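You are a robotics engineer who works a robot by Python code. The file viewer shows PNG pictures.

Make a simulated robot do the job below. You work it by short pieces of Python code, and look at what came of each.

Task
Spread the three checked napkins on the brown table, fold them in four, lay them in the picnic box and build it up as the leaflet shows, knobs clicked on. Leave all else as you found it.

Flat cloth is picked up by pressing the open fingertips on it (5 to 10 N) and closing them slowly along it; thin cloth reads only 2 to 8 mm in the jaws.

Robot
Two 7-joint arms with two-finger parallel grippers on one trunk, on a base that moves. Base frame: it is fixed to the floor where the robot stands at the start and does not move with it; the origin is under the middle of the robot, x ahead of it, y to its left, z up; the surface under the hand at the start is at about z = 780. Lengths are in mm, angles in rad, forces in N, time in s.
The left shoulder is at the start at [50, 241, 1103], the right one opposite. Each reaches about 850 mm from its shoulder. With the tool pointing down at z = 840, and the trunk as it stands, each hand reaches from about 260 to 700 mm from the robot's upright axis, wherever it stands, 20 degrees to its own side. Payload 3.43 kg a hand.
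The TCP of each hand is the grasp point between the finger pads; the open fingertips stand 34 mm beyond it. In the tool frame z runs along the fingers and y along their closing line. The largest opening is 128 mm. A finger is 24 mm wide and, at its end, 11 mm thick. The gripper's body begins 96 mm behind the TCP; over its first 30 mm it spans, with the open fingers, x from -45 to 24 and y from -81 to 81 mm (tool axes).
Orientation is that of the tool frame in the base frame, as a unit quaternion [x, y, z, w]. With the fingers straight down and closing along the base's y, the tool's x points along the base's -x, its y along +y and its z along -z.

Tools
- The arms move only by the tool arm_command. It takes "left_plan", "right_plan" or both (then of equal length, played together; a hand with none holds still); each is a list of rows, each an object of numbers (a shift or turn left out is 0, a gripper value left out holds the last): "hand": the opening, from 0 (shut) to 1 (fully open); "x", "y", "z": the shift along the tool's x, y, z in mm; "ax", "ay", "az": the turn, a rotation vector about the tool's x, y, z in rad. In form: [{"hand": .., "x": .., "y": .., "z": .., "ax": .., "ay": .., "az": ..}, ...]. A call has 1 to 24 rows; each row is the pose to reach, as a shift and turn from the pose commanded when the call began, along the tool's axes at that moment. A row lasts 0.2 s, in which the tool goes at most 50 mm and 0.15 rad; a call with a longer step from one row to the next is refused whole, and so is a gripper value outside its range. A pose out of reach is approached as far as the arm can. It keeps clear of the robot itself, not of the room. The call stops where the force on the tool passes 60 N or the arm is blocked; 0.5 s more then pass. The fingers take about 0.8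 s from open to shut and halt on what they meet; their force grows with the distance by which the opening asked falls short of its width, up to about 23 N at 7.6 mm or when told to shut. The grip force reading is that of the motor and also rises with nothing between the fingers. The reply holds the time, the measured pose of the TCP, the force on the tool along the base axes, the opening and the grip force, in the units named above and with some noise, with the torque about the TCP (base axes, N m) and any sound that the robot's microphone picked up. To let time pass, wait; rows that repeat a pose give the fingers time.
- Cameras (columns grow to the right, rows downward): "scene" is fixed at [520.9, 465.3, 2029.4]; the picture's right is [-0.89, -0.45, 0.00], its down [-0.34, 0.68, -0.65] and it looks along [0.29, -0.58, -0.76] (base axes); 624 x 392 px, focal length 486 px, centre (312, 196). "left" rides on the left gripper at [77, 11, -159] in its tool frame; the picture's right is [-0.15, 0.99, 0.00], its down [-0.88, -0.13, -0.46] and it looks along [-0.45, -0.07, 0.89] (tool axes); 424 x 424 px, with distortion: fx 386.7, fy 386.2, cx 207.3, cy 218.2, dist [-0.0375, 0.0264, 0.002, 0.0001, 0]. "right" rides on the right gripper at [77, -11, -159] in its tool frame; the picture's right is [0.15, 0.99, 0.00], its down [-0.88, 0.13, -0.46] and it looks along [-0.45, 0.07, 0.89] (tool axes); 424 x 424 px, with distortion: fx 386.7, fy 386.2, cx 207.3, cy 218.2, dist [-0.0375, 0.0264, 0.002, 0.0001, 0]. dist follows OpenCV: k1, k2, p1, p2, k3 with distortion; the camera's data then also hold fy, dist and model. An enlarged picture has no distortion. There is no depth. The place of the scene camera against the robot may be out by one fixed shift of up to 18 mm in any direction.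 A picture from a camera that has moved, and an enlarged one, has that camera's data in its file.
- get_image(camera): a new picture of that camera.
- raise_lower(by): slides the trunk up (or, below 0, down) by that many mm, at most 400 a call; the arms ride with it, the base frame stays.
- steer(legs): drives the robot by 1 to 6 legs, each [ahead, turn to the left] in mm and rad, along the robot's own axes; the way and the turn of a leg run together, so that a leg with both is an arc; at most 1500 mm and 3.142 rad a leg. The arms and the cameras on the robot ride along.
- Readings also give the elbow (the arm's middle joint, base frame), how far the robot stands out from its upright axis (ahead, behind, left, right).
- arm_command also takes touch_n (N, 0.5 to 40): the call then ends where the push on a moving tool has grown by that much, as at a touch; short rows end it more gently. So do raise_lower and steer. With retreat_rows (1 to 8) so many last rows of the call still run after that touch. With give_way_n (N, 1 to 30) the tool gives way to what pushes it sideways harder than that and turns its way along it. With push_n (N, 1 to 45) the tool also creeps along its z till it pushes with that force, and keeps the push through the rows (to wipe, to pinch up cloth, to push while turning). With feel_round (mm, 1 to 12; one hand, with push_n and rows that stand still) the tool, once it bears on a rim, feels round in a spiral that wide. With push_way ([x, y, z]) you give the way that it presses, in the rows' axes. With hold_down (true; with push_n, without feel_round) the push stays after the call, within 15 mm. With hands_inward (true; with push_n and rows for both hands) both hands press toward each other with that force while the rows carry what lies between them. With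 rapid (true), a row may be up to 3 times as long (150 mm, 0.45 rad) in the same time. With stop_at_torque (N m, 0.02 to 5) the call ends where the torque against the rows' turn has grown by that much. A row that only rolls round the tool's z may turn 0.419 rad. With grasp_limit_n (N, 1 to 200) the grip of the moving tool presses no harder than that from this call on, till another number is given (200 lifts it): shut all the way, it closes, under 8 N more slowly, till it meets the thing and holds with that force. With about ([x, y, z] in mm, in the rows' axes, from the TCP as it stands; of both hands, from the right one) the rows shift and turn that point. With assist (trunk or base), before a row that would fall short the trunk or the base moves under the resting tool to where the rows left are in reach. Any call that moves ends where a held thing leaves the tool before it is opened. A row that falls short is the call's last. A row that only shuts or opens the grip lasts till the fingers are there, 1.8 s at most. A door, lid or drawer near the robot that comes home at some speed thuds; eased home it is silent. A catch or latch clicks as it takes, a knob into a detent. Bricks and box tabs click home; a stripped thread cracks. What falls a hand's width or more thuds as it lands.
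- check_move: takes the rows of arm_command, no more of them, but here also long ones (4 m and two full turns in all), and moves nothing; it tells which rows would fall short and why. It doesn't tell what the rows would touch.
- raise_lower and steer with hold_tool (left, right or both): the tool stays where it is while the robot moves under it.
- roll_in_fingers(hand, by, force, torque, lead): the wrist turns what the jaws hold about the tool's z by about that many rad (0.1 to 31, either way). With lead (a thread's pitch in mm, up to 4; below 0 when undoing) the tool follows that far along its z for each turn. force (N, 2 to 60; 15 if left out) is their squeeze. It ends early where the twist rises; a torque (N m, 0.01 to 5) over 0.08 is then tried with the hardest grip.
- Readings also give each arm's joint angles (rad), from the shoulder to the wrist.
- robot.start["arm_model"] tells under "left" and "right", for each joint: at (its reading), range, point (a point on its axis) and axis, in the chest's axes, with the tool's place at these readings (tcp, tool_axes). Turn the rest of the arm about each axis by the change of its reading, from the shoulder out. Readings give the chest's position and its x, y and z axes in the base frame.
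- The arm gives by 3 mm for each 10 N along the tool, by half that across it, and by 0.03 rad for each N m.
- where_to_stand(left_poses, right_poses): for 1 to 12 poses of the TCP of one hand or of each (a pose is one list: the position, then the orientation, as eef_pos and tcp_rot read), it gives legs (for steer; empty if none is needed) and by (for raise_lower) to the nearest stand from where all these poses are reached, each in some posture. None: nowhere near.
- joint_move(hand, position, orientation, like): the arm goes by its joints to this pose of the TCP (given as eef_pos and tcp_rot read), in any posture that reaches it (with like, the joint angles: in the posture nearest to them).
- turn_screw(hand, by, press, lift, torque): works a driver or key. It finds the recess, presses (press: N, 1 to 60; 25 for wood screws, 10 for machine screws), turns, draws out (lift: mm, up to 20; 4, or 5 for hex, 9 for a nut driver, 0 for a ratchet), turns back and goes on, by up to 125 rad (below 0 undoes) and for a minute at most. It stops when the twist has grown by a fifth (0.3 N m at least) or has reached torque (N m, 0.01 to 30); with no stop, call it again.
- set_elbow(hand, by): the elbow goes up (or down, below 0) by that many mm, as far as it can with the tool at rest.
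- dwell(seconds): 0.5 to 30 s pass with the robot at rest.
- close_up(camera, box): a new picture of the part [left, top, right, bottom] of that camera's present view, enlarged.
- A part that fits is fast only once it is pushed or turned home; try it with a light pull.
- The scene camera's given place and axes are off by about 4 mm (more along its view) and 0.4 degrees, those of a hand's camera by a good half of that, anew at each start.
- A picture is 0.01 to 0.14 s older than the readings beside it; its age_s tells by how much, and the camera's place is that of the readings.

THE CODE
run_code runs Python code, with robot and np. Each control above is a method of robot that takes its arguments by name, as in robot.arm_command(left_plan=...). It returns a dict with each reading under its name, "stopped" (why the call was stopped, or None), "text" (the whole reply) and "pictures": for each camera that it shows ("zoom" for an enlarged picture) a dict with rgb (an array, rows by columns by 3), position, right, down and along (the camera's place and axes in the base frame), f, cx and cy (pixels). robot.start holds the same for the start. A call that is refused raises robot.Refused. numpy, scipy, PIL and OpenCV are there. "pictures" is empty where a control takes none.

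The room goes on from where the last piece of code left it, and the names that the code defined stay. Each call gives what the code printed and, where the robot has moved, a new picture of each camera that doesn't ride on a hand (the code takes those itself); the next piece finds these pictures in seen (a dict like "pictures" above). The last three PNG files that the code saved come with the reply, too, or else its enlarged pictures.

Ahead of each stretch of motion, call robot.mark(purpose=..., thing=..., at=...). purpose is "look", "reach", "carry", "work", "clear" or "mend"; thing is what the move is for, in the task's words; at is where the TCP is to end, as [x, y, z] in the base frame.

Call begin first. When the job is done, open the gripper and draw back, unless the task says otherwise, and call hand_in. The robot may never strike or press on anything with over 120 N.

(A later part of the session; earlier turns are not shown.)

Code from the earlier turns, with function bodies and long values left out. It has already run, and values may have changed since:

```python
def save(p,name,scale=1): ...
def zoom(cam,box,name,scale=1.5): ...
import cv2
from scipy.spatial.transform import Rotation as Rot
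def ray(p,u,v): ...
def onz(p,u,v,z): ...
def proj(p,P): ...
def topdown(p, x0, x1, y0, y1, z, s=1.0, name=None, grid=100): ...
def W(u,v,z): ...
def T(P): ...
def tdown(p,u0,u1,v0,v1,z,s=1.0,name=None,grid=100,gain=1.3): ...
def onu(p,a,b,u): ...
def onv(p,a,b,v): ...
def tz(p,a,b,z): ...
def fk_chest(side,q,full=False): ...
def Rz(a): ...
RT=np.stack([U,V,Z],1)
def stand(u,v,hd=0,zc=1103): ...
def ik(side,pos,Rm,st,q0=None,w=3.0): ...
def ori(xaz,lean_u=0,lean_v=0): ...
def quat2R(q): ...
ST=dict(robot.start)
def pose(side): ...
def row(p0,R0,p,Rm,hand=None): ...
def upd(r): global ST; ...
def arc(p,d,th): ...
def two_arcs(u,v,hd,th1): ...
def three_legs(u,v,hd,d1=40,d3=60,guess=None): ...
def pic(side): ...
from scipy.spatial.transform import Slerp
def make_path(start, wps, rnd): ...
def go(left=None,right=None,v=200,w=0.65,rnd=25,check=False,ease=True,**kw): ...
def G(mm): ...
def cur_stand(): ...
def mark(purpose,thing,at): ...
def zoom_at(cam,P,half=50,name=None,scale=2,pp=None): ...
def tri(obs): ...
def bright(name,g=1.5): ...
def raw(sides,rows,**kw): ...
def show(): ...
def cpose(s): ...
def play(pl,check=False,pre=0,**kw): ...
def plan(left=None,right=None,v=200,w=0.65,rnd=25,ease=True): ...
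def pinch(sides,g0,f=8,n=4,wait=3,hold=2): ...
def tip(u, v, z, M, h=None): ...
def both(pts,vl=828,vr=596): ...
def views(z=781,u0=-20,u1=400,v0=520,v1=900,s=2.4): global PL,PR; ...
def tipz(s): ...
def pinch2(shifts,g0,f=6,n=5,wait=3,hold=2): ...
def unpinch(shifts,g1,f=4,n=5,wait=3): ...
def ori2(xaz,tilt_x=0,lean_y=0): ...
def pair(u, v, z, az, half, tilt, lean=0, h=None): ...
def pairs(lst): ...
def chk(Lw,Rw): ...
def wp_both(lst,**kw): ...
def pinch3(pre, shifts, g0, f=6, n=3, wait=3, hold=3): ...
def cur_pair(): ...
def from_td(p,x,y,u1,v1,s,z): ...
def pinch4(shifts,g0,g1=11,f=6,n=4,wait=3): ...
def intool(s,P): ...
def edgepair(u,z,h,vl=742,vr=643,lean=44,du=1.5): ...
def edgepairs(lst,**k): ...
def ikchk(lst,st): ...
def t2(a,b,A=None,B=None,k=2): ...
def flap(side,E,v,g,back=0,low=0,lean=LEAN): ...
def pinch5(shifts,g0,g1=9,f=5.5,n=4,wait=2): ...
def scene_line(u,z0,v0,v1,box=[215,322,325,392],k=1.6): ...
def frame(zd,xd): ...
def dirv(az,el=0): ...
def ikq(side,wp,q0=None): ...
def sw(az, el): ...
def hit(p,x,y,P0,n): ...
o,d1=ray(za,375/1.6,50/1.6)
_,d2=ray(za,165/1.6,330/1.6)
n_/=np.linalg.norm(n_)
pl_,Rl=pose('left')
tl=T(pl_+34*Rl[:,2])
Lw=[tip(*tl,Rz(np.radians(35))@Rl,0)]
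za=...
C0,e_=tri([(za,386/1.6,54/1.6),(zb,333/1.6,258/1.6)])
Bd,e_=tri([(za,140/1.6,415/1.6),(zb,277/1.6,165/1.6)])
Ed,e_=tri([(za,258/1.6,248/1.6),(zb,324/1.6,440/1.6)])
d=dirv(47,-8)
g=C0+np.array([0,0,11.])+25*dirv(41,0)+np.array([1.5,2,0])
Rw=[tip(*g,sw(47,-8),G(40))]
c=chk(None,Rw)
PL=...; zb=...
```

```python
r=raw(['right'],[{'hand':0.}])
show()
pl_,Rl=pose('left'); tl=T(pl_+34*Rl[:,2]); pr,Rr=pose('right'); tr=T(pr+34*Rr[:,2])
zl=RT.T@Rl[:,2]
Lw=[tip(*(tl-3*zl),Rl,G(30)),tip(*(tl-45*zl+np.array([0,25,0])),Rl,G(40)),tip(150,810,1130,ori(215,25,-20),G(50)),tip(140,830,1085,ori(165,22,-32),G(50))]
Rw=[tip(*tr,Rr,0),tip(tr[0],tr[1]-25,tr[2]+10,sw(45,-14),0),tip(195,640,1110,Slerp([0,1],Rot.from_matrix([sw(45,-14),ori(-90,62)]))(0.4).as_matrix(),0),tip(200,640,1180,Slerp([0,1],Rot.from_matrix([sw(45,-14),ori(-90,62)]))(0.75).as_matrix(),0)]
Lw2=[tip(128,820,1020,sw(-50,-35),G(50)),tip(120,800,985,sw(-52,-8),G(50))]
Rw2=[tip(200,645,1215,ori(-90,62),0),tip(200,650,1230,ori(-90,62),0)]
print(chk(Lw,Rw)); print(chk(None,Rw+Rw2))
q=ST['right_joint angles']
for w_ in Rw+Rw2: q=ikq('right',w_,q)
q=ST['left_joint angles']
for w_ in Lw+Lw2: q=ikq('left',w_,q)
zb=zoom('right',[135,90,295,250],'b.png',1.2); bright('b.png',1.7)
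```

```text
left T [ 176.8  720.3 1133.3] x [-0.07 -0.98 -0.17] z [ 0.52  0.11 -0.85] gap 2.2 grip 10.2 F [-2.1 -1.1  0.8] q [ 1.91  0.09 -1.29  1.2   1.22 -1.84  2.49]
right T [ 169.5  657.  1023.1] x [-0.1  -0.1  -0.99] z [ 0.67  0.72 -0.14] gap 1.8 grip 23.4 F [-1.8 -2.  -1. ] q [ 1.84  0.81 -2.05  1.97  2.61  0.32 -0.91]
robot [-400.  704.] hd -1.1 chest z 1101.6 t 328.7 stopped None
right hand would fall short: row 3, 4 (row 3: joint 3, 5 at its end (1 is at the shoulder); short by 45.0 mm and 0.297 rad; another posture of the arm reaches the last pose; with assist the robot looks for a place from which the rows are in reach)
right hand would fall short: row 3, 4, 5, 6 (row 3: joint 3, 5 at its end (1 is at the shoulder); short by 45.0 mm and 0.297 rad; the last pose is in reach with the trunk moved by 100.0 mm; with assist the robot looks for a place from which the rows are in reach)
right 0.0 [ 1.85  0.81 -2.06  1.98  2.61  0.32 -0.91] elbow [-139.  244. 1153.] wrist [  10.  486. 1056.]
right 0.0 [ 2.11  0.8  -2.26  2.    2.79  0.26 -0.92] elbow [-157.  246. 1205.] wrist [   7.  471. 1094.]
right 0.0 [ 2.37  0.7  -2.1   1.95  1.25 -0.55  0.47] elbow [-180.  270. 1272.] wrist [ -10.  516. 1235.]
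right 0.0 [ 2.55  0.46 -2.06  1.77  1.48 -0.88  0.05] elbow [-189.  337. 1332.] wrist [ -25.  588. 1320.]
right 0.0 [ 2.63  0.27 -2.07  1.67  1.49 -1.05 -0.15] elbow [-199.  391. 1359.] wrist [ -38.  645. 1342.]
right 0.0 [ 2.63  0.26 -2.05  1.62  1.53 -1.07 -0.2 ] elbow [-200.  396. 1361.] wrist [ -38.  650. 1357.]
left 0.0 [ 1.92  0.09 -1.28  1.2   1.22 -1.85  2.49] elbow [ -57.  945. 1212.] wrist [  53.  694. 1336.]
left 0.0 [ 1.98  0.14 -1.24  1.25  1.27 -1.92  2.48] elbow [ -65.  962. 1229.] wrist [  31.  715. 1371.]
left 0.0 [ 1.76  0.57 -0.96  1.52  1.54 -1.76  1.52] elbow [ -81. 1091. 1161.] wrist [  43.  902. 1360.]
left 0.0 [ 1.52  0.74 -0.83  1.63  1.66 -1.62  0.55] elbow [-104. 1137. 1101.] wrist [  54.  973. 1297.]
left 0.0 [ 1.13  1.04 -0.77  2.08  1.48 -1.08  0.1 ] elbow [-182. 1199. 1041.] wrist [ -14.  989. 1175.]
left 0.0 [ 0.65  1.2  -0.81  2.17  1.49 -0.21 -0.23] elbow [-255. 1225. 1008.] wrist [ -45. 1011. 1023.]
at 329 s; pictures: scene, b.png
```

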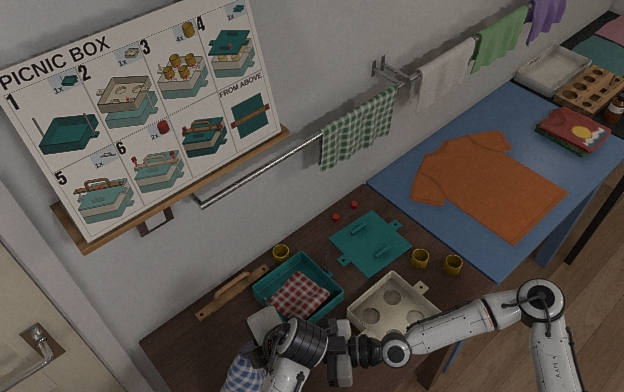

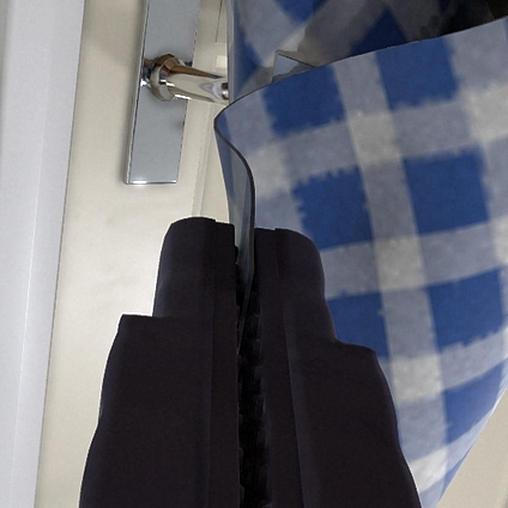

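```python
for name,Rw in {
 'a':[tip(*tr,Rr,0),tip(tr[0],tr[1]-20,tr[2],sw(70,-32),0),tip(190,650,1050,sw(62,-55),0),tip(195,645,1120,ori(-105,38,12),0),tip(200,645,1190,ori(-90,52),0),tip(200,650,1230,ori(-90,62),0)],
 'b':[tip(*tr,Rr,0),tip(tr[0],tr[1]-20,tr[2],sw(75,-25),0),tip(190,650,1030,sw(80,-55),0),tip(195,645,1100,ori(-100,28,15),0),tip(200,645,1190,ori(-90,52),0),tip(200,650,1230,ori(-90,62),0)]}.items():
    print(name,chk(None,Rw))
    q=ST['right_joint angles']
    for w_ in Rw: q=ikq('right',w_,q)
```

```text
a right hand would fall short: row 5, 6 (row 5: the arm would meet the other arm; short by 34.0 mm and 0.227 rad; the last pose is in reach with the trunk moved by 100.0 mm; with assist the robot looks for a place from which the rows are in reach)
right 0.0 [ 1.85  0.81 -2.06  1.98  2.61  0.32 -0.91] elbow [-139.  244. 1153.] wrist [  10.  486. 1056.]
right 0.0 [ 1.99  0.7  -2.02  1.5   2.69 -0.65 -0.97] elbow [-128.  271. 1194.] wrist [ 114.  446. 1161.]
right 0.0 [ 2.3   0.41 -2.23  1.33  2.59 -0.94 -0.56] elbow [-133.  347. 1285.] wrist [ 117.  513. 1271.]
right 0.0 [ 2.63  0.25 -2.36  1.53  2.26 -0.79 -0.48] elbow [-196.  396. 1359.] wrist [  32.  589. 1328.]
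right 0.0 [ 2.81  0.06 -2.41  1.54  2.07 -0.81 -0.46] elbow [-241.  452. 1389.] wrist [ -13.  645. 1356.]
right 0.0 [ 2.92  0.02 -2.46  1.62  1.93 -0.7  -0.28] elbow [-271.  465. 1399.] wrist [ -38.  650. 1357.]
b right hand would fall short: row 5, 6 (row 5: the arm would meet the other arm; short by 35.0 mm and 0.227 rad; the last pose is in reach with the trunk moved by 100.0 mm; with assist the robot looks for a place from which the rows are in reach)
right 0.0 [ 1.85  0.81 -2.06  1.98  2.61  0.32 -0.91] elbow [-139.  244. 1153.] wrist [  10.  486. 1056.]
right 0.0 [ 1.82  0.74 -1.86  1.43  2.78 -0.73 -1.19] elbow [-123.  262. 1155.] wrist [ 129.  425. 1132.]
right 0.0 [ 2.1   0.4  -2.07  1.1   2.6  -1.18 -0.93] elbow [-100.  353. 1240.] wrist [ 163.  497. 1251.]
right 0.0 [ 2.46  0.3  -2.21  1.36  2.3  -1.   -0.68] elbow [-157.  381. 1326.] wrist [  73.  575. 1330.]
right 0.0 [ 2.76  0.12 -2.33  1.54  1.97 -0.88 -0.41] elbow [-228.  436. 1382.] wrist [ -13.  645. 1356.]
right 0.0 [ 2.86  0.09 -2.37  1.62  1.82 -0.78 -0.24] elbow [-256.  446. 1394.] wrist [ -38.  650. 1357.]
at 329 s; pictures: scene
```

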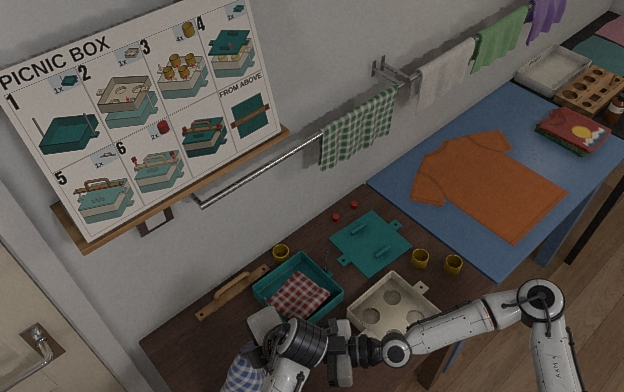

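```python
Lw=[tip(*(tl-3*zl),Rl,G(30)),tip(*(tl-45*zl+np.array([0,35,0])),Rl,G(40)),tip(150,830,1130,ori(215,25,-20),G(50)),tip(140,850,1085,ori(165,22,-32),G(50))]
Rw=[tip(*tr,Rr,0),tip(tr[0],tr[1]-20,tr[2],sw(70,-32),0),tip(190,650,1050,sw(62,-55),0),tip(195,645,1120,ori(-105,38,12),0)]
Lw2=[tip(135,830,1025,sw(-52,-40),G(50)),tip(130,800,995,sw(-58,-22),G(50))]
Rw2=[tip(200,645,1190,ori(-90,50),0),tip(200,650,1230,ori(-90,56),0)]
c=chk(Lw,Rw); print(c)
if 'every row' in c:
    mark('mend','blue napkin',Rw2[-1][0])
    r=go(Lw,Rw,v=[5,120,200,200],w=0.66,rnd=10); show()
    c=chk(Lw2,Rw2); print(c)
    if 'every row' in c and not r['stopped']:
        r=go(Lw2,Rw2,v=150,w=0.6); show()
PL=pic('left'); PR=pic('right'); save(PL,'a.png',2); save(PR,'b.png',2); bright('a.png',1.4); bright('b.png',1.6)
zs=zoom_at('scene',W(200,660,1000),55,'c.png',1.4); bright('c.png',1.5)
```

```text
every row is in reach
left T [ 129.1  867.2 1111.6] x [-0.84  0.22 -0.49] z [ 0.32 -0.53 -0.79] gap 51.2 grip 0.1 F [-1.2 -2.9  0.2] q [ 1.64  0.85 -1.01  1.62  1.78 -1.52  0.49]
right T [ 174.7  637.7 1145.9] x [-0.08 -0.94 -0.32] z [ 0.6   0.21 -0.77] gap 1.8 grip 22.8 F [-1.8 -2.6 -2.6] q [ 2.5   0.35 -2.15  1.53  2.02 -0.93 -0.36]
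robot [-400.  704.] hd -1.1 chest z 1100.7 t 334.1 stopped None
every row is in reach
left T [ 113.1  827.5 1007.4] x [-0.2   0.32 -0.93] z [ 0.49 -0.79 -0.37] gap 51.2 grip 0.1 F [-2.2 -3.6  0. ] q [ 1.03  1.16 -0.96  2.05  1.74 -0.6  -0.32]
right T [ 172.1  650.5 1249.3] x [-0. -1.  0.] z [ 0.83 -0.   -0.56] gap 1.8 grip 22.6 F [-1.2 -1.4 -4.2] q [ 2.64  0.22 -2.07  1.5   1.71 -1.09 -0.36]
robot [-400.  704.] hd -1.1 chest z 1102.1 t 336.7 stopped None
at 338 s; pictures: scene, a.png, b.png, c.png
```

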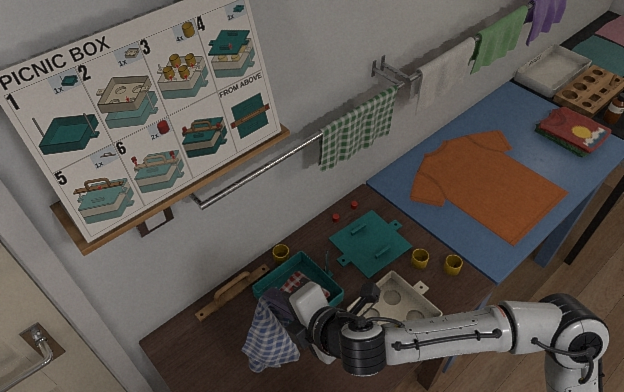

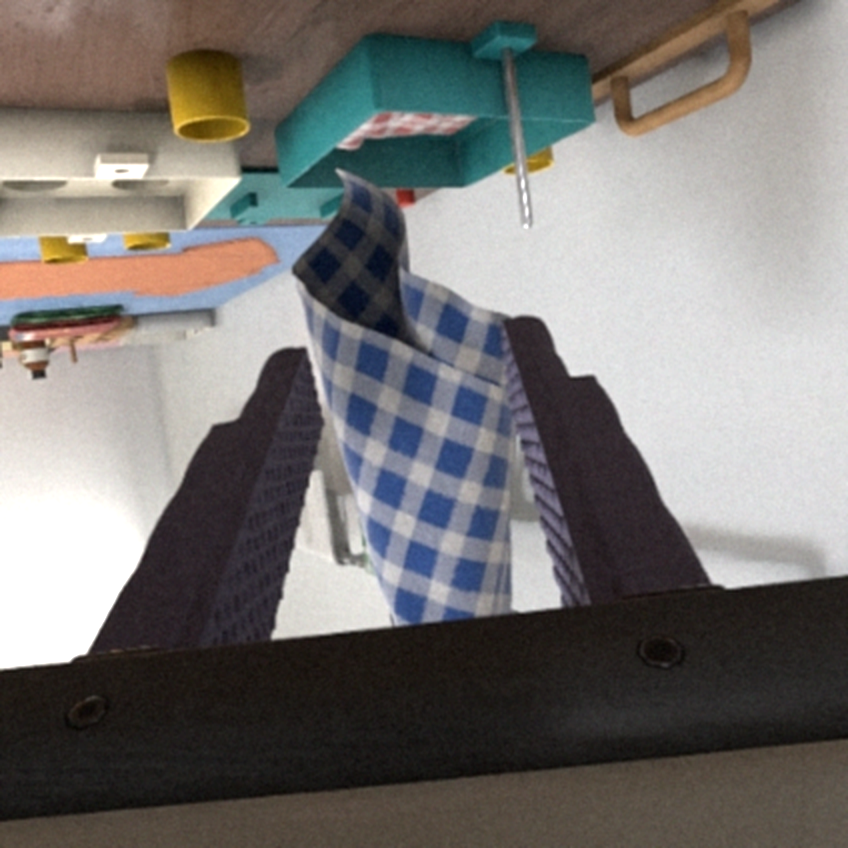

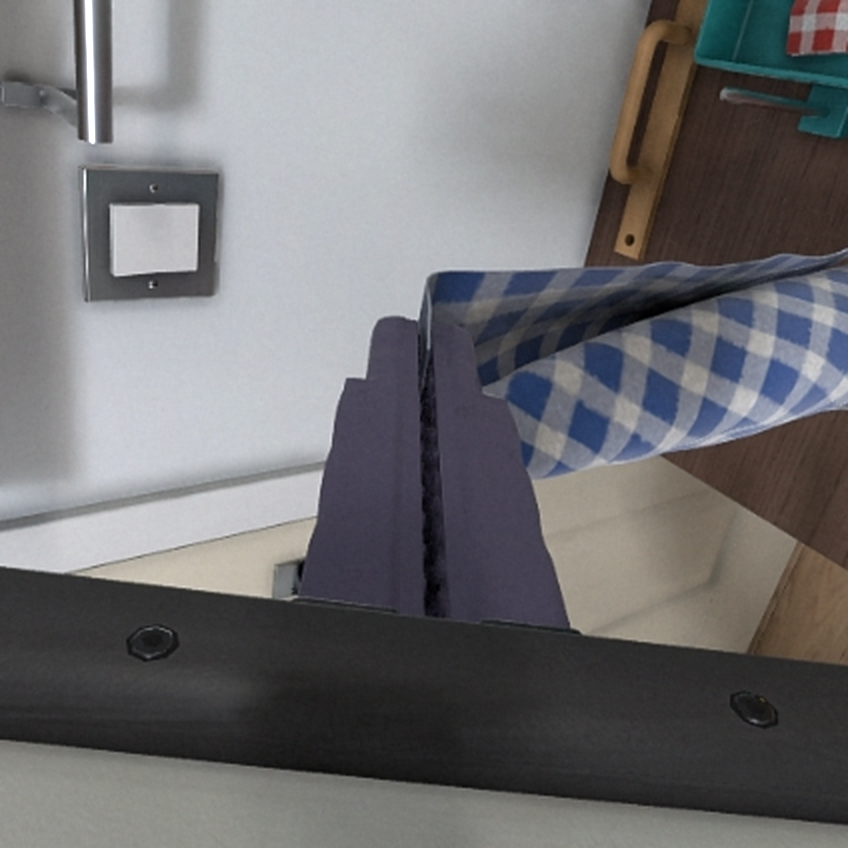

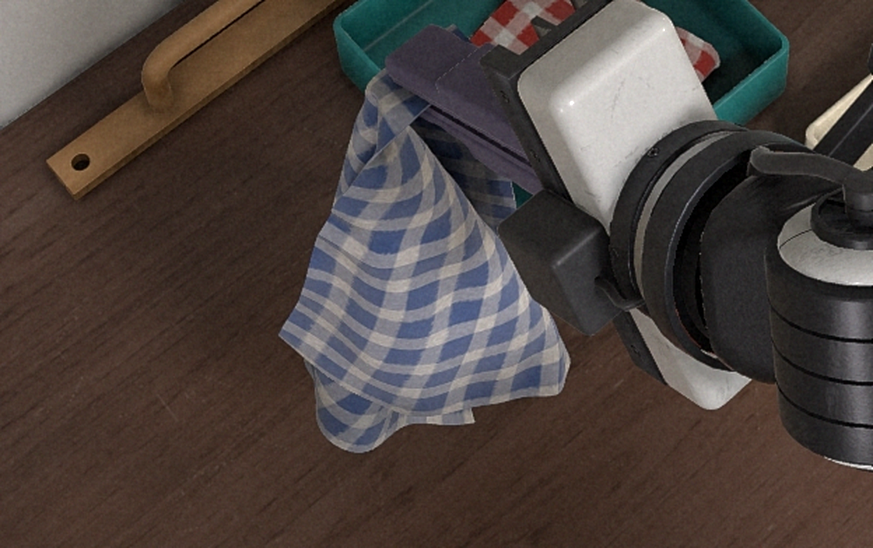

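```python
za=zoom('left',[135,110,285,260],'a.png',1.8); bright('a.png',1.4)
zs=robot.close_up(camera='scene',box=[232,310,312,380])['pictures']['zoom']; save(zs,'c.png',1.8); bright('c.png',1.7)
print(za['rgb'].shape, zs['rgb'].shape)
```

```text
(424, 424, 3) (392, 624, 3)
at 343 s; pictures: a.png, c.png
```

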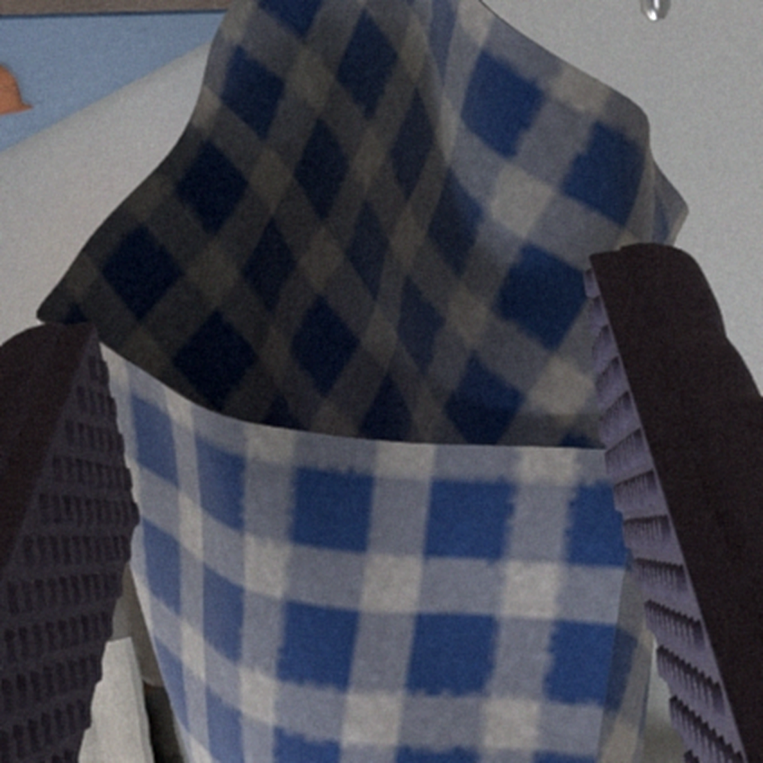

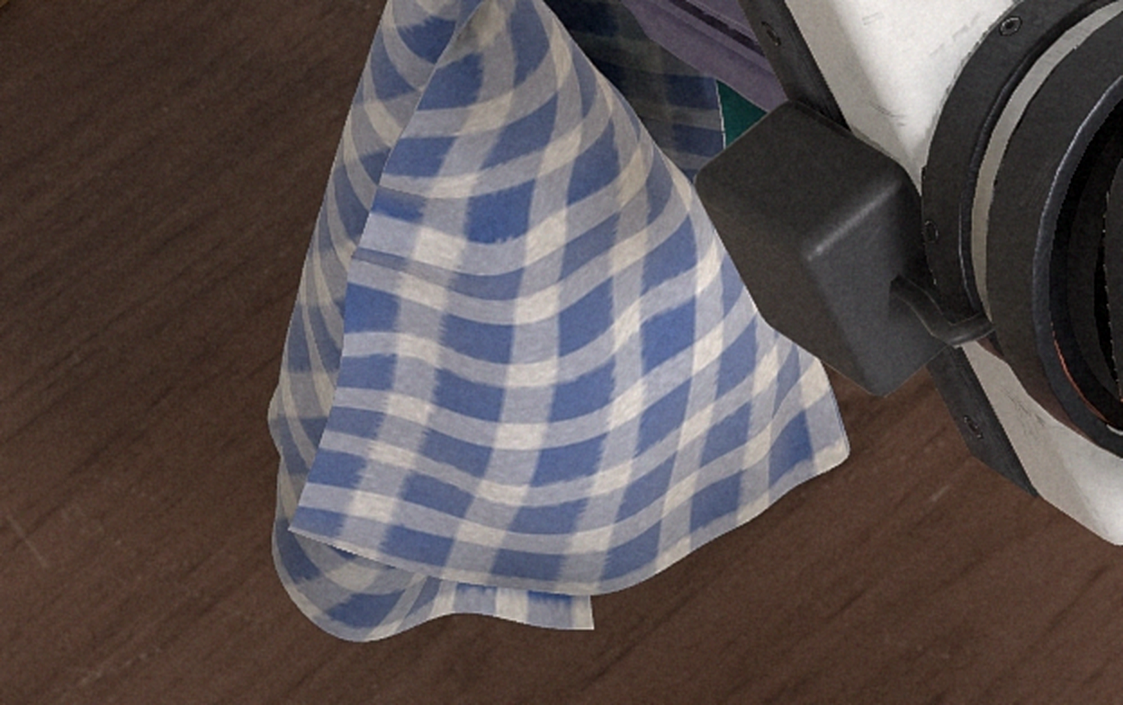

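```python
for i in range(3):
    za=zoom('left',[135,110,285,260],'a.png',1.8); bright('a.png',1.4)
    zs=robot.close_up(camera='scene',box=[232,310,312,380])['pictures']['zoom']; save(zs,'c.png',1.8); bright('c.png',1.7)
    cur=np.asarray(zs['rgb']).astype(float)
    if i: print(np.abs(cv2.GaussianBlur(cur,(9,9),0)-cv2.GaussianBlur(prev,(9,9),0)).max())
    prev=cur
```

```text
4.0925750732421875
3.830291748046875
at 343 s; pictures: a.png, c.png
```

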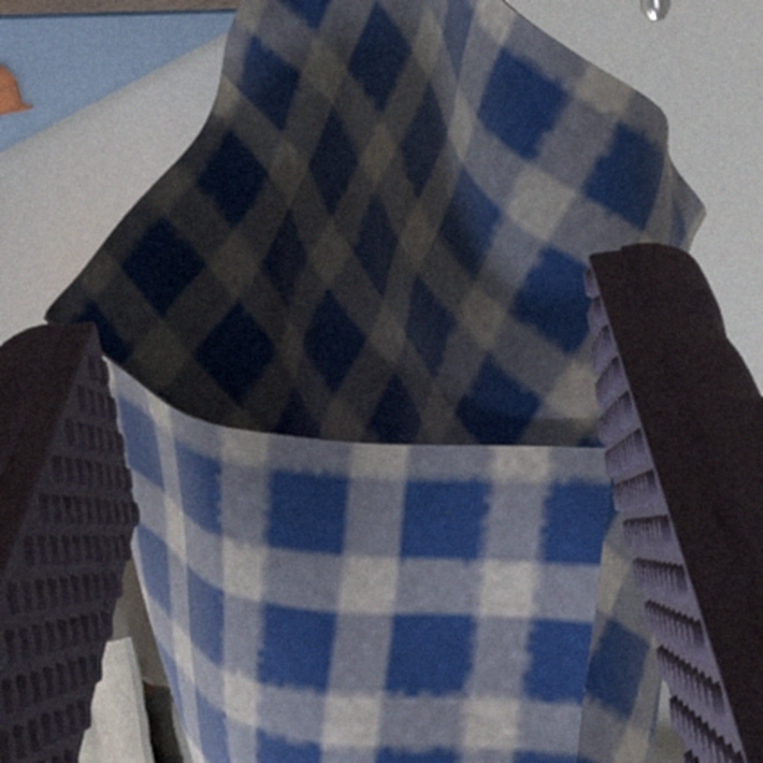

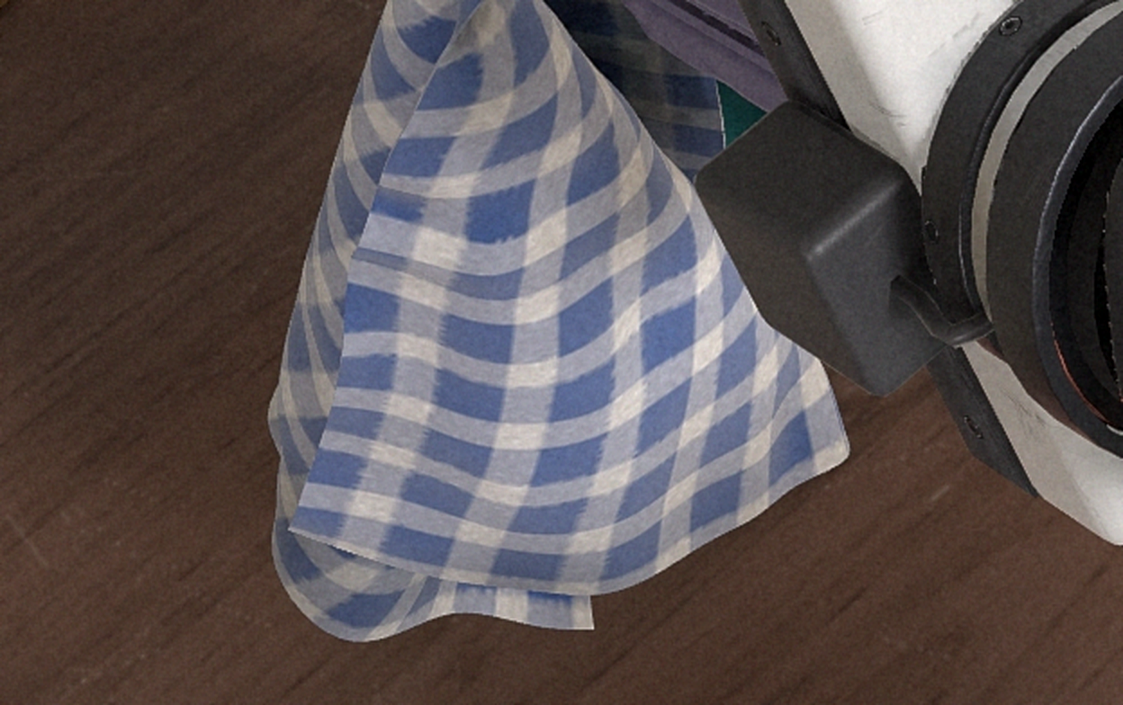

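```python
k=1.8
for nm,a,b in(('corner',(620,448),(289,529)),('w1',(522,447),(370,556)),('w2',(382,445),(462,583)),('w3',(245,428),(600,594)),('up1',(598,573),(307,488)),('up2',(585,700),(320,440)),('lobe',(665,108),(365,641)),('lobe2',(705,212),(268,418)),('nearfold',(46,317),(849,455))):
    P,e_=tri([(za,a[0]/k,a[1]/k),(zs,b[0]/k,b[1]/k)]); print(nm,P.round(),e_)
print(T(np.array(zs['position'])))
```

```text
corner [ 217.  724. 1013.] [0.0, 0.0]
w1 [ 202.  715. 1010.] [1.1, 1.1]
w2 [ 185.  703. 1007.] [0.2, 0.2]
w3 [ 168.  683. 1001.] [2.2, 2.2]
up1 [ 213.  719. 1033.] [0.3, 0.3]
up2 [ 211.  715. 1054.] [0.5, 0.5]
lobe [217. 725. 958.] [12.5, 12.5]
lobe2 [254. 706. 975.] [0.3, 0.3]
nearfold [162. 616. 976.] [0.3, 0.3]
[-179.97  889.91 2029.4 ]
at 343 s; pictures: none, as the robot has not moved
```

```python
pr,Rr=pose('right'); tr=T(pr+34*Rr[:,2]); print(tr)
Rw=[tip(195,655,tr[2],Rz(np.radians(35))@Rr,0),tip(190,660,tr[2],Rz(np.radians(70))@Rr,0)]
g=np.array([131,678,1022.]); d=dirv(-77,-12)
Lw=[tip(118,795,1020,sw(-68,-16),G(44)),tip(*(g-78*d),sw(-77,-12),G(34))]
c=chk(Lw,Rw); print(c); ikq('right',Rw[1]); ikq('left',Lw[1])
if 'every row' in c:
    mark('mend','blue napkin',Lw[1][0])
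    r=go(Lw,Rw,v=80,w=0.5)
    show()
    prev=None
    for i in range(6):
        zs=robot.close_up(camera='scene',box=[232,322,312,392])['pictures']['zoom']
        cur=cv2.GaussianBlur(np.asarray(zs['rgb']).astype(float),(9,9),0)
        if prev is not None and np.abs(cur-prev).max()<8: break
        prev=cur
    print(i); save(zs,'c.png',1.6); bright('c.png',1.7)
    za=zoom('left',[125,70,295,240],'a.png',1.8); bright('a.png',1.4)
    PR=pic('right'); save(PR,'b.png',2); bright('b.png',1.6)
```

```text
[ 200.29  650.43 1230.26]
every row is in reach
right 0.0 [ 2.03  0.52 -1.4   1.06  2.27 -1.27 -2.12] elbow [-109.  320. 1226.] wrist [ 113.  450. 1381.]
left 0.0 [ 0.93  0.91 -0.73  1.82  2.15 -0.86 -0.84] elbow [-174. 1177.  992.] wrist [  54. 1010. 1094.]
left T [ 106.5  784.6 1045.8] x [-0.05  0.2  -0.98] z [ 0.23 -0.95 -0.21] gap 34.2 grip 0.1 F [-0.8 -1.7  0.3] q [ 0.97  0.95 -0.8   1.82  2.2  -0.81 -0.87]
right T [ 180.5  633.9 1249.1] x [ 0.94 -0.35 -0.  ] z [ 0.28  0.78 -0.56] gap 1.8 grip 22.5 F [-0.9  0.3  0.4] q [ 2.07  0.52 -1.49  1.06  2.34 -1.24 -2.14]
robot [-400.  704.] hd -1.1 chest z 1102.0 t 346.4 stopped None
5
at 349 s; pictures: scene, c.png, a.png, b.png
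```

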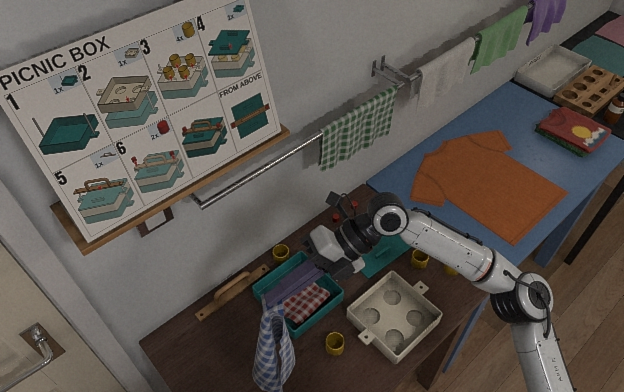

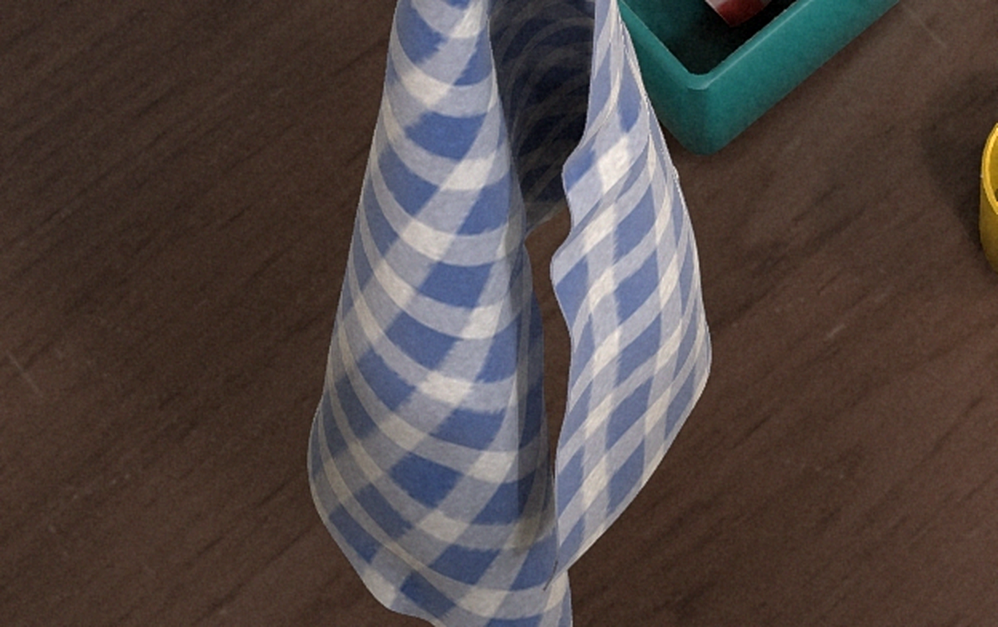

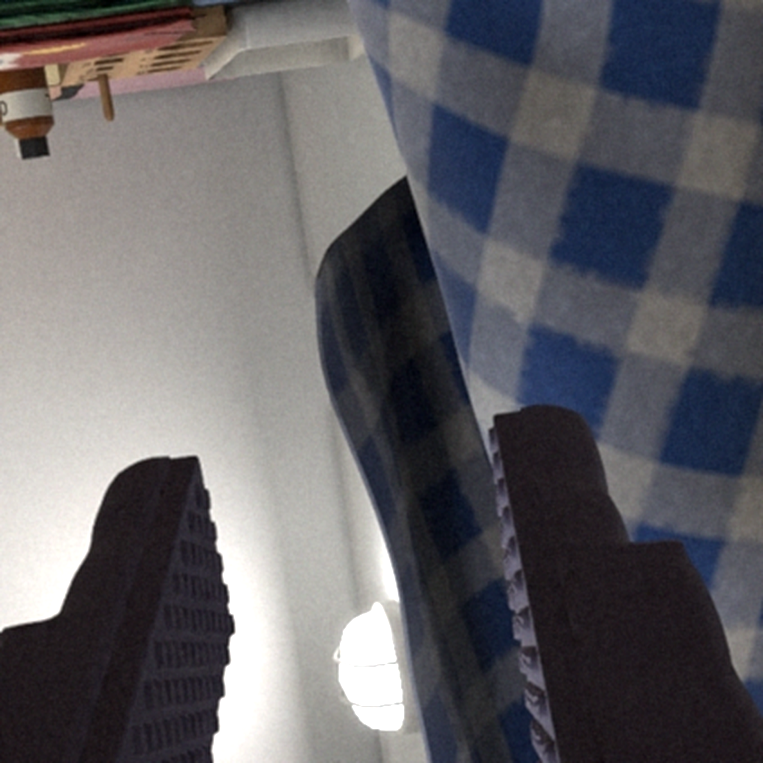

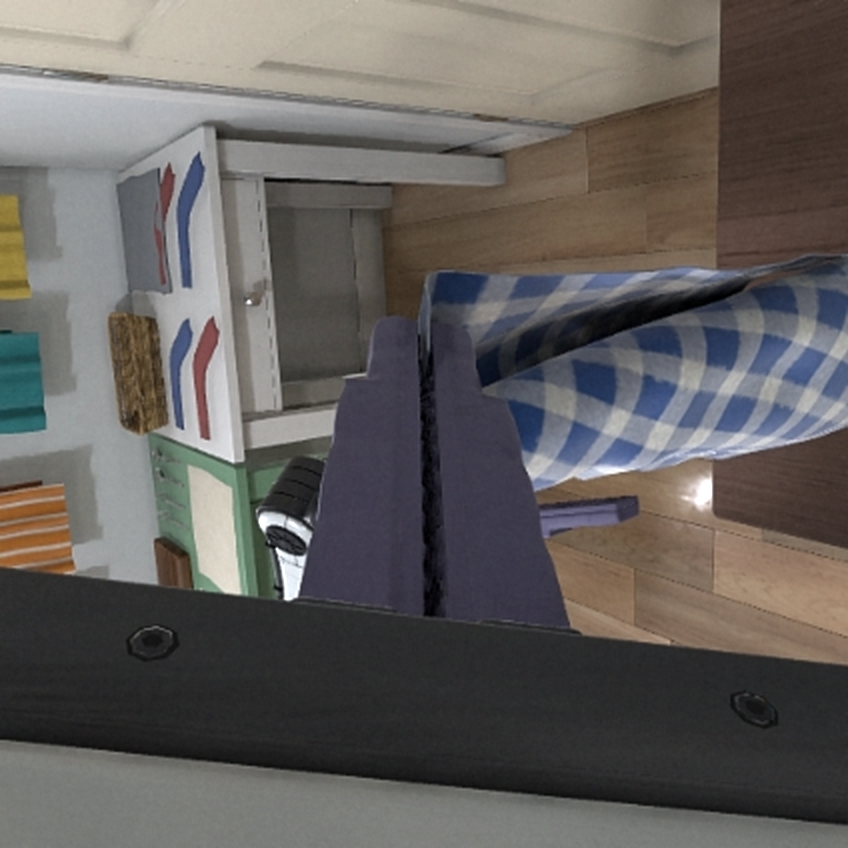

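```python
def settle(box=[232,322,312,392],cam='scene',n=25):
    prev=None
    for i in range(n):
        z_=robot.close_up(camera=cam,box=box)['pictures']['zoom']
        cur=cv2.GaussianBlur(np.asarray(z_['rgb']).astype(float),(9,9),0)
        if prev is not None and np.abs(cur-prev).max()<9: break
        prev=cur
    print('settled after',i); return z_
zs=settle(); save(zs,'c.png',1.6); bright('c.png',1.7)
za=zoom('left',[125,70,295,240],'a.png',1.8); bright('a.png',1.4)
PL=pic('left'); save(PL,'b.png',2); bright('b.png',1.4)
```

```text
settled after 1
at 350 s; pictures: c.png, a.png, b.png
```

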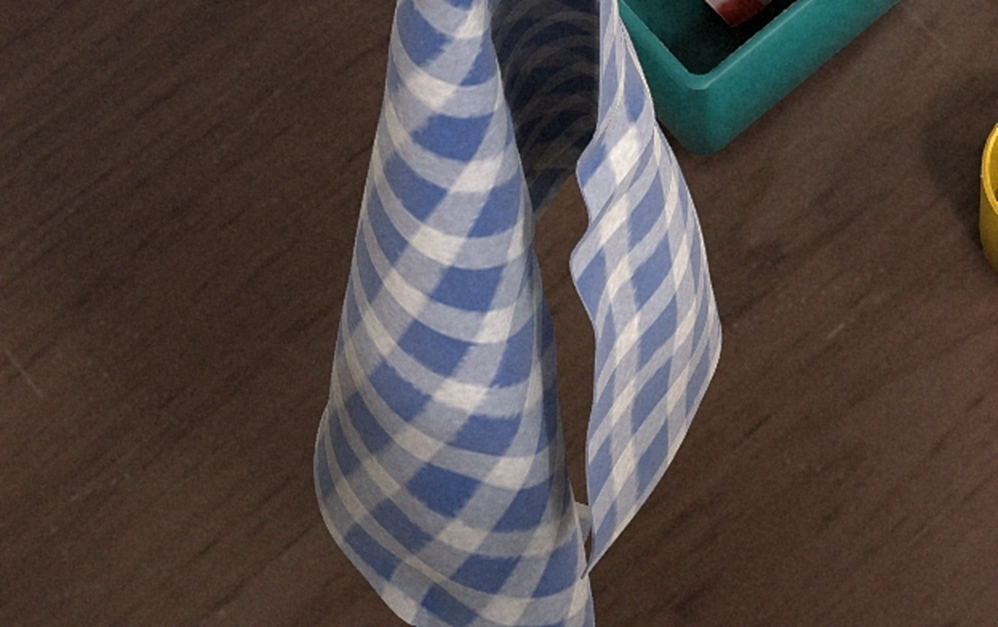

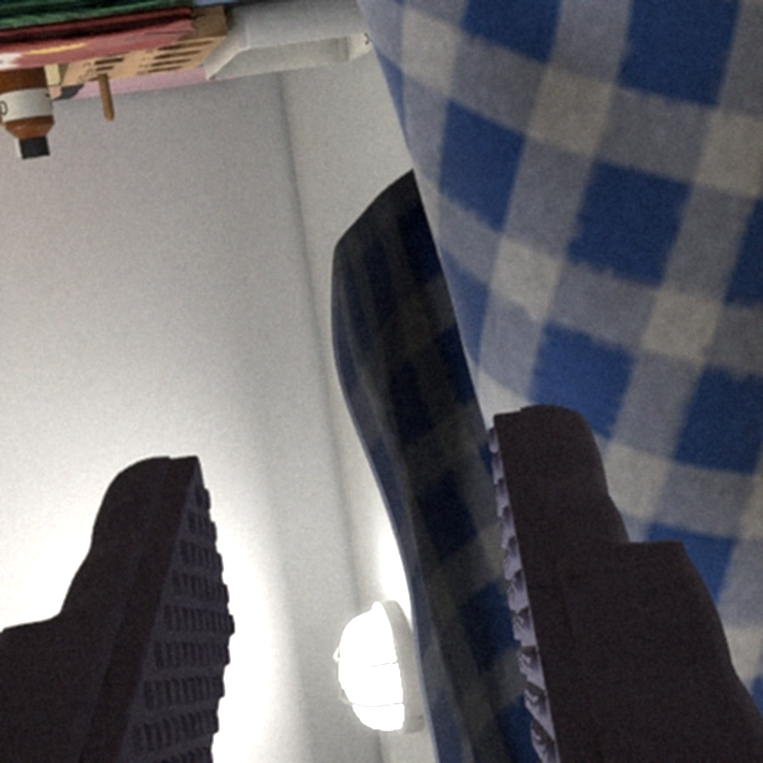

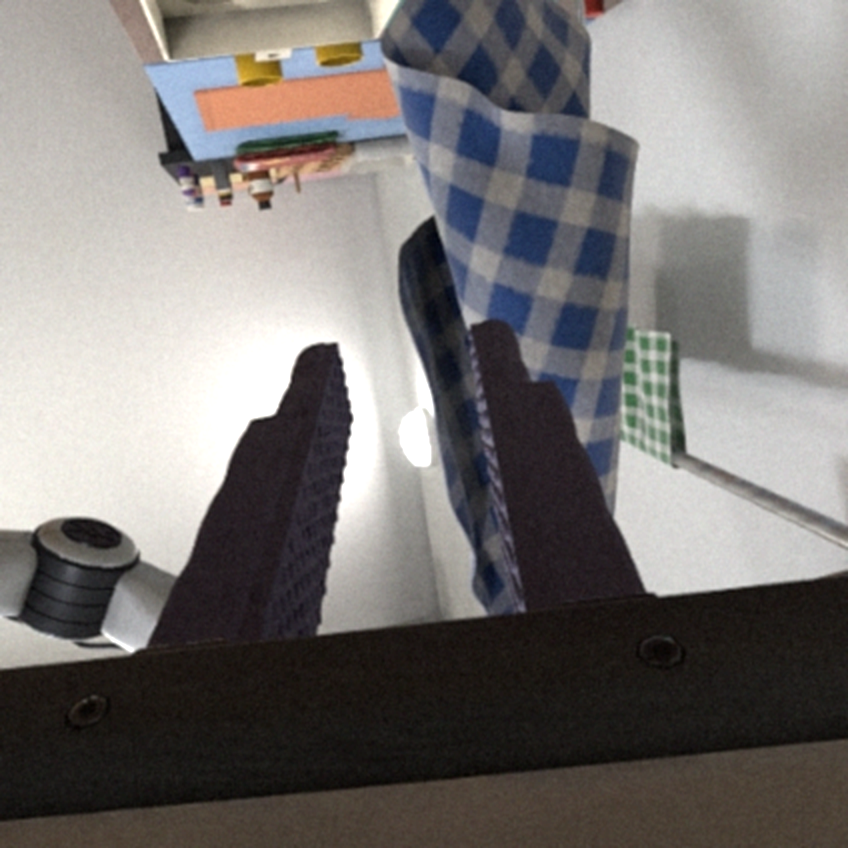

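```python
def triS(a,b): return tri([(za,a[0]/1.8,a[1]/1.8),(zs,b[0]/1.6,b[1]/1.6)])
C0,e_=triS((335,248),(584,577)); print('corner',C0.round(),e_)
# match the two edges by epipolar search
def match(a,poly):
    best=None
    for (x0,y0),(x1,y1) in zip(poly[:-1],poly[1:]):
        for t in np.linspace(0,1,21):
            P,e_=triS(a,(x0+t*(x1-x0),y0+t*(y1-y0)))
            if best is None or e_[0]<best[1][0]: best=(P,e_)
    return best[0].round(),best[1]
side=[(584,577),(620,535),(655,487),(690,420),(720,350)]; top=[(584,577),(591,540),(587,470),(594,400),(595,335),(571,265)]
for a in((370,208),(412,172)): print('side',match(a,side))
for a in((333,340),(355,425),(400,545),(425,700)): print('top',match(a,top))
for nm,x,y in(('lobe lower left',385,45),('lobe mid',500,110),('lobe right',637,145)):
    o,d=ray(PL,x/2,y/2); print(nm,[ (T(o+d*s)).round() for s in(190,220,250)])
print('lobe silhouette',[T(ray(za,470/1.8,380/1.8)[0]+s*ray(za,470/1.8,380/1.8)[1]).round() for s in(220,240,260,280)])
print('scene lobe edge',[tz(zs,545/1.6,330/1.6,z_).round() for z_ in(1000,1030,1060)],[tz(zs,575/1.6,500/1.6,z_).round() for z_ in(950,980,1010)])
```

```text
corner [ 126.  698. 1010.] [0.9, 0.9]
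side (array([ 140.,  655., 1005.]), [0.0, 0.0])
side (array([151., 638., 999.]), [1.3, 1.3])
top (array([ 122.,  701., 1023.]), [0.4, 0.4])
top (array([ 124.,  697., 1036.]), [0.0, 0.0])
top (array([ 129.,  692., 1056.]), [0.1, 0.1])
top (array([ 130.,  688., 1083.]), [0.1, 0.1])
lobe lower left [array([115., 773., 964.]), array([120., 744., 957.]), array([126., 715., 951.])]
lobe mid [array([138., 776., 981.]), array([148., 748., 977.]), array([157., 720., 973.])]
lobe right [array([166., 786., 993.]), array([179., 760., 991.]), array([193., 733., 989.])]
lobe silhouette [array([ 131.,  742., 1027.]), array([ 136.,  723., 1029.]), array([ 141.,  704., 1031.]), array([ 146.,  685., 1033.])]
scene lobe edge [array([ 181.,  666., 1000.]), array([ 171.,  672., 1030.]), array([ 160.,  679., 1060.])] [array([161., 677., 950.]), array([151., 683., 980.]), array([ 142.,  688., 1010.])]
at 350 s; pictures: none, as the robot has not moved
```

```python
g=np.array([127.5,677,1021.]); d=dirv(-75,-12)
Lw=[tip(*(g-45*d),sw(-75,-12),G(22)),tip(*g,sw(-75,-12),G(22))]
c=chk(Lw,None); print(c)
if 'every row' in c:
    mark('mend','blue napkin',Lw[1][0])
    r=go(Lw,None,v=[70,55],rnd=8)
    show()
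    zs=settle(n=8); save(zs,'c.png',1.6); bright('c.png',1.7)
    za=zoom('left',[135,100,285,250],'a.png',1.6); bright('a.png',2)
```

```text
every row is in reach
left T [ 118.9  708.7 1028. ] x [-0.05  0.2  -0.98] z [ 0.25 -0.95 -0.21] gap 22.2 grip 0.0 F [-2.5 -2.6 -0.6] q [ 1.04  0.77 -0.94  1.81  1.96 -0.66 -0.69]
right T [ 180.5  633.9 1249.2] x [ 0.94 -0.35 -0.  ] z [ 0.29  0.78 -0.56] gap 1.8 grip 23.0 F [-0.6  0.3  0.8] q [ 2.07  0.52 -1.49  1.06  2.34 -1.24 -2.14]
robot [-400.  704.] hd -1.1 chest z 1102.0 t 352.1 stopped None
settled after 7
at 353 s; pictures: scene, c.png, a.png
```

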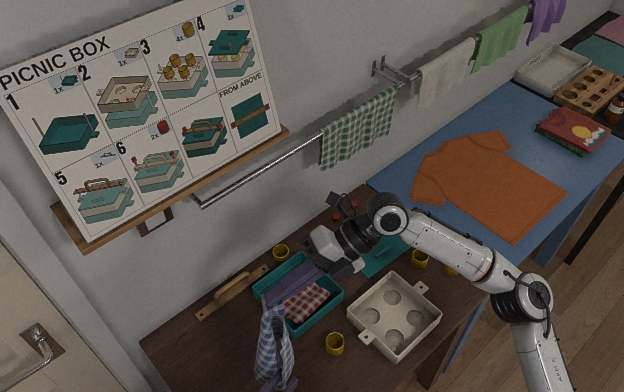

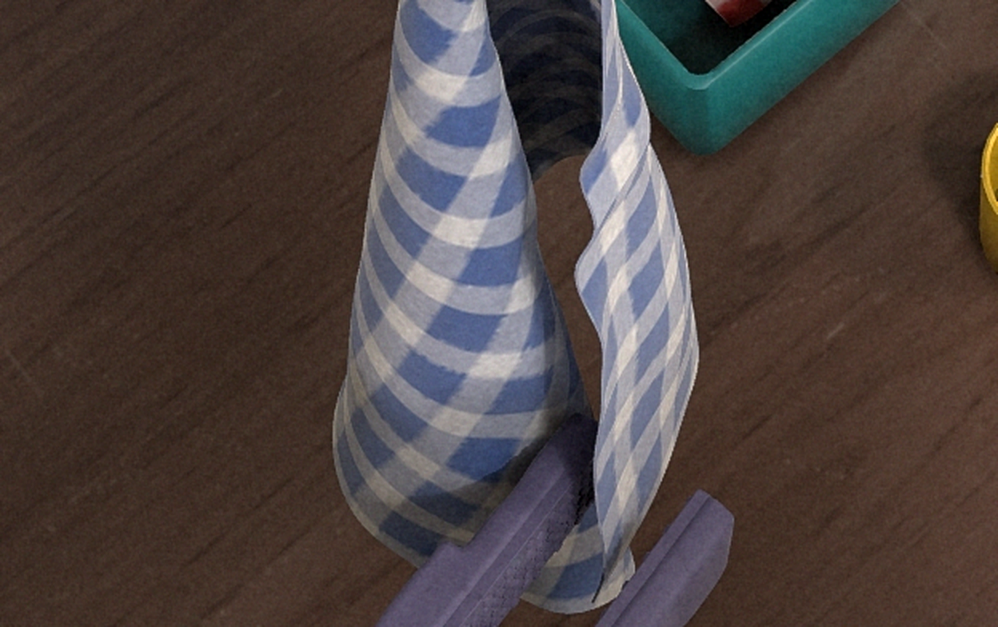

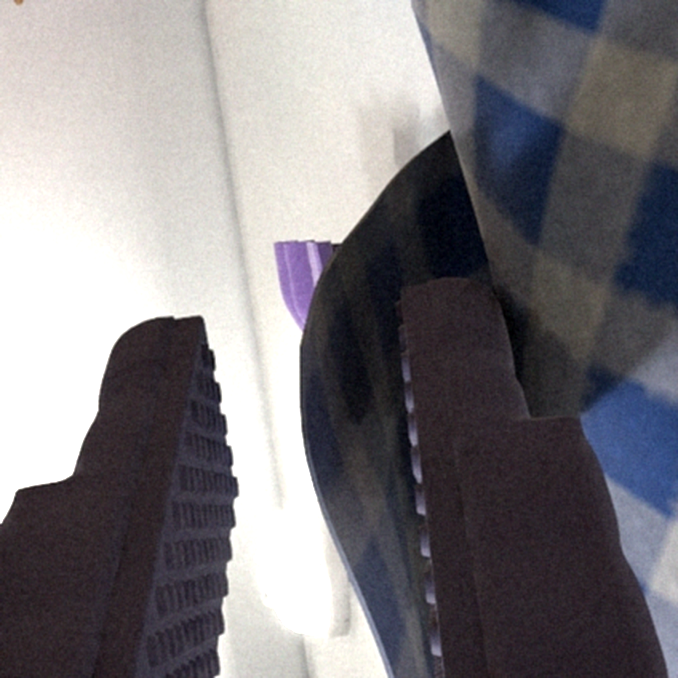

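```python
C0,e_=tri([(za,302/1.6,345/1.6),(zs,597/1.6,600/1.6)]); print('corner',C0.round(),e_, 'in tool',intool('left',W(*C0)))
r=raw(['left'],[{'hand':0.}])
show()
pl_,Rl=pose('left'); tl=T(pl_+34*Rl[:,2]); pr,Rr=pose('right'); tr=T(pr+34*Rr[:,2])
def sl(A,B,t): return Slerp([0,1],Rot.from_matrix([A,B]))(t).as_matrix()
ML=ori(90,52); MR=ori(-90,52)
# hands go round a circle so that the edge between them stays just slack
Lw=[];Rw=[]
for t,ang,dist in((0.3,25,224),(0.6,52,228),(0.85,76,234),(1,90,238)):
    mid=(tl+tr)/2*(1-t)+np.array([250,720,1130.])*t
    a=np.radians(ang); dv=np.array([-0.28*(1-t),np.sin(a),-np.cos(a)]); dv/=np.linalg.norm(dv)
    Lw.append(tip(*(mid+dv*dist/2),sl(Rl,ML,t),0)); Rw.append(tip(*(mid-dv*dist/2),sl(Rr,MR,t),0))
print(np.linalg.norm(tl-tr)); print(chk(Lw,Rw))
q=ST['left_joint angles']
for w_ in Lw: q=ikq('left',w_,q)
q=ST['right_joint angles']
for w_ in Rw: q=ikq('right',w_,q)
za=zoom('left',[135,100,285,250],'a.png',1.2); bright('a.png',2)
```

```text
corner [ 120.  700. 1013.] [0.4, 0.4] in tool [-123.9  458.4  622.2]
left T [ 118.6  709.  1027.7] x [-0.05  0.2  -0.98] z [ 0.25 -0.95 -0.21] gap 1.8 grip 23.3 F [-2.4 -2.6 -0.3] q [ 1.04  0.77 -0.95  1.82  1.96 -0.66 -0.69]
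right T [ 180.6  633.8 1249.2] x [ 0.94 -0.35 -0.  ] z [ 0.29  0.78 -0.56] gap 1.8 grip 23.6 F [-0.4  0.3  0.9] q [ 2.07  0.52 -1.49  1.06  2.34 -1.24 -2.14]
robot [-400.  704.] hd -1.1 chest z 1102.0 t 353.5 stopped None
219.35851183042467
every row is in reach
left 0.0 [ 1.31  0.82 -1.04  1.83  1.6  -0.9  -0.46] elbow [-125. 1155. 1053.] wrist [  51.  936. 1161.]
left 0.0 [ 1.57  0.78 -1.13  1.8   1.35 -1.2  -0.42] elbow [-109. 1143. 1109.] wrist [  40.  914. 1235.]
left 0.0 [ 1.77  0.66 -1.24  1.72  1.16 -1.42 -0.47] elbow [ -94. 1114. 1156.] wrist [  35.  873. 1280.]
left 0.0 [ 1.86  0.57 -1.33  1.65  1.05 -1.51 -0.53] elbow [ -85. 1089. 1183.] wrist [  37.  839. 1296.]
right 0.0 [ 2.21  0.61 -1.65  1.33  2.11 -1.02 -1.66] elbow [-145.  294. 1257.] wrist [  64.  471. 1382.]
right 0.0 [ 2.33  0.61 -1.83  1.52  1.8  -0.94 -1.09] elbow [-163.  295. 1279.] wrist [  35.  507. 1359.]
right 0.0 [ 2.37  0.5  -1.96  1.59  1.54 -0.99 -0.6 ] elbow [-157.  325. 1297.] wrist [  31.  559. 1322.]
right 0.0 [ 2.36  0.37 -2.02  1.56  1.45 -1.07 -0.34] elbow [-143.  361. 1304.] wrist [  37.  601. 1296.]
at 354 s; pictures: scene, a.png
```

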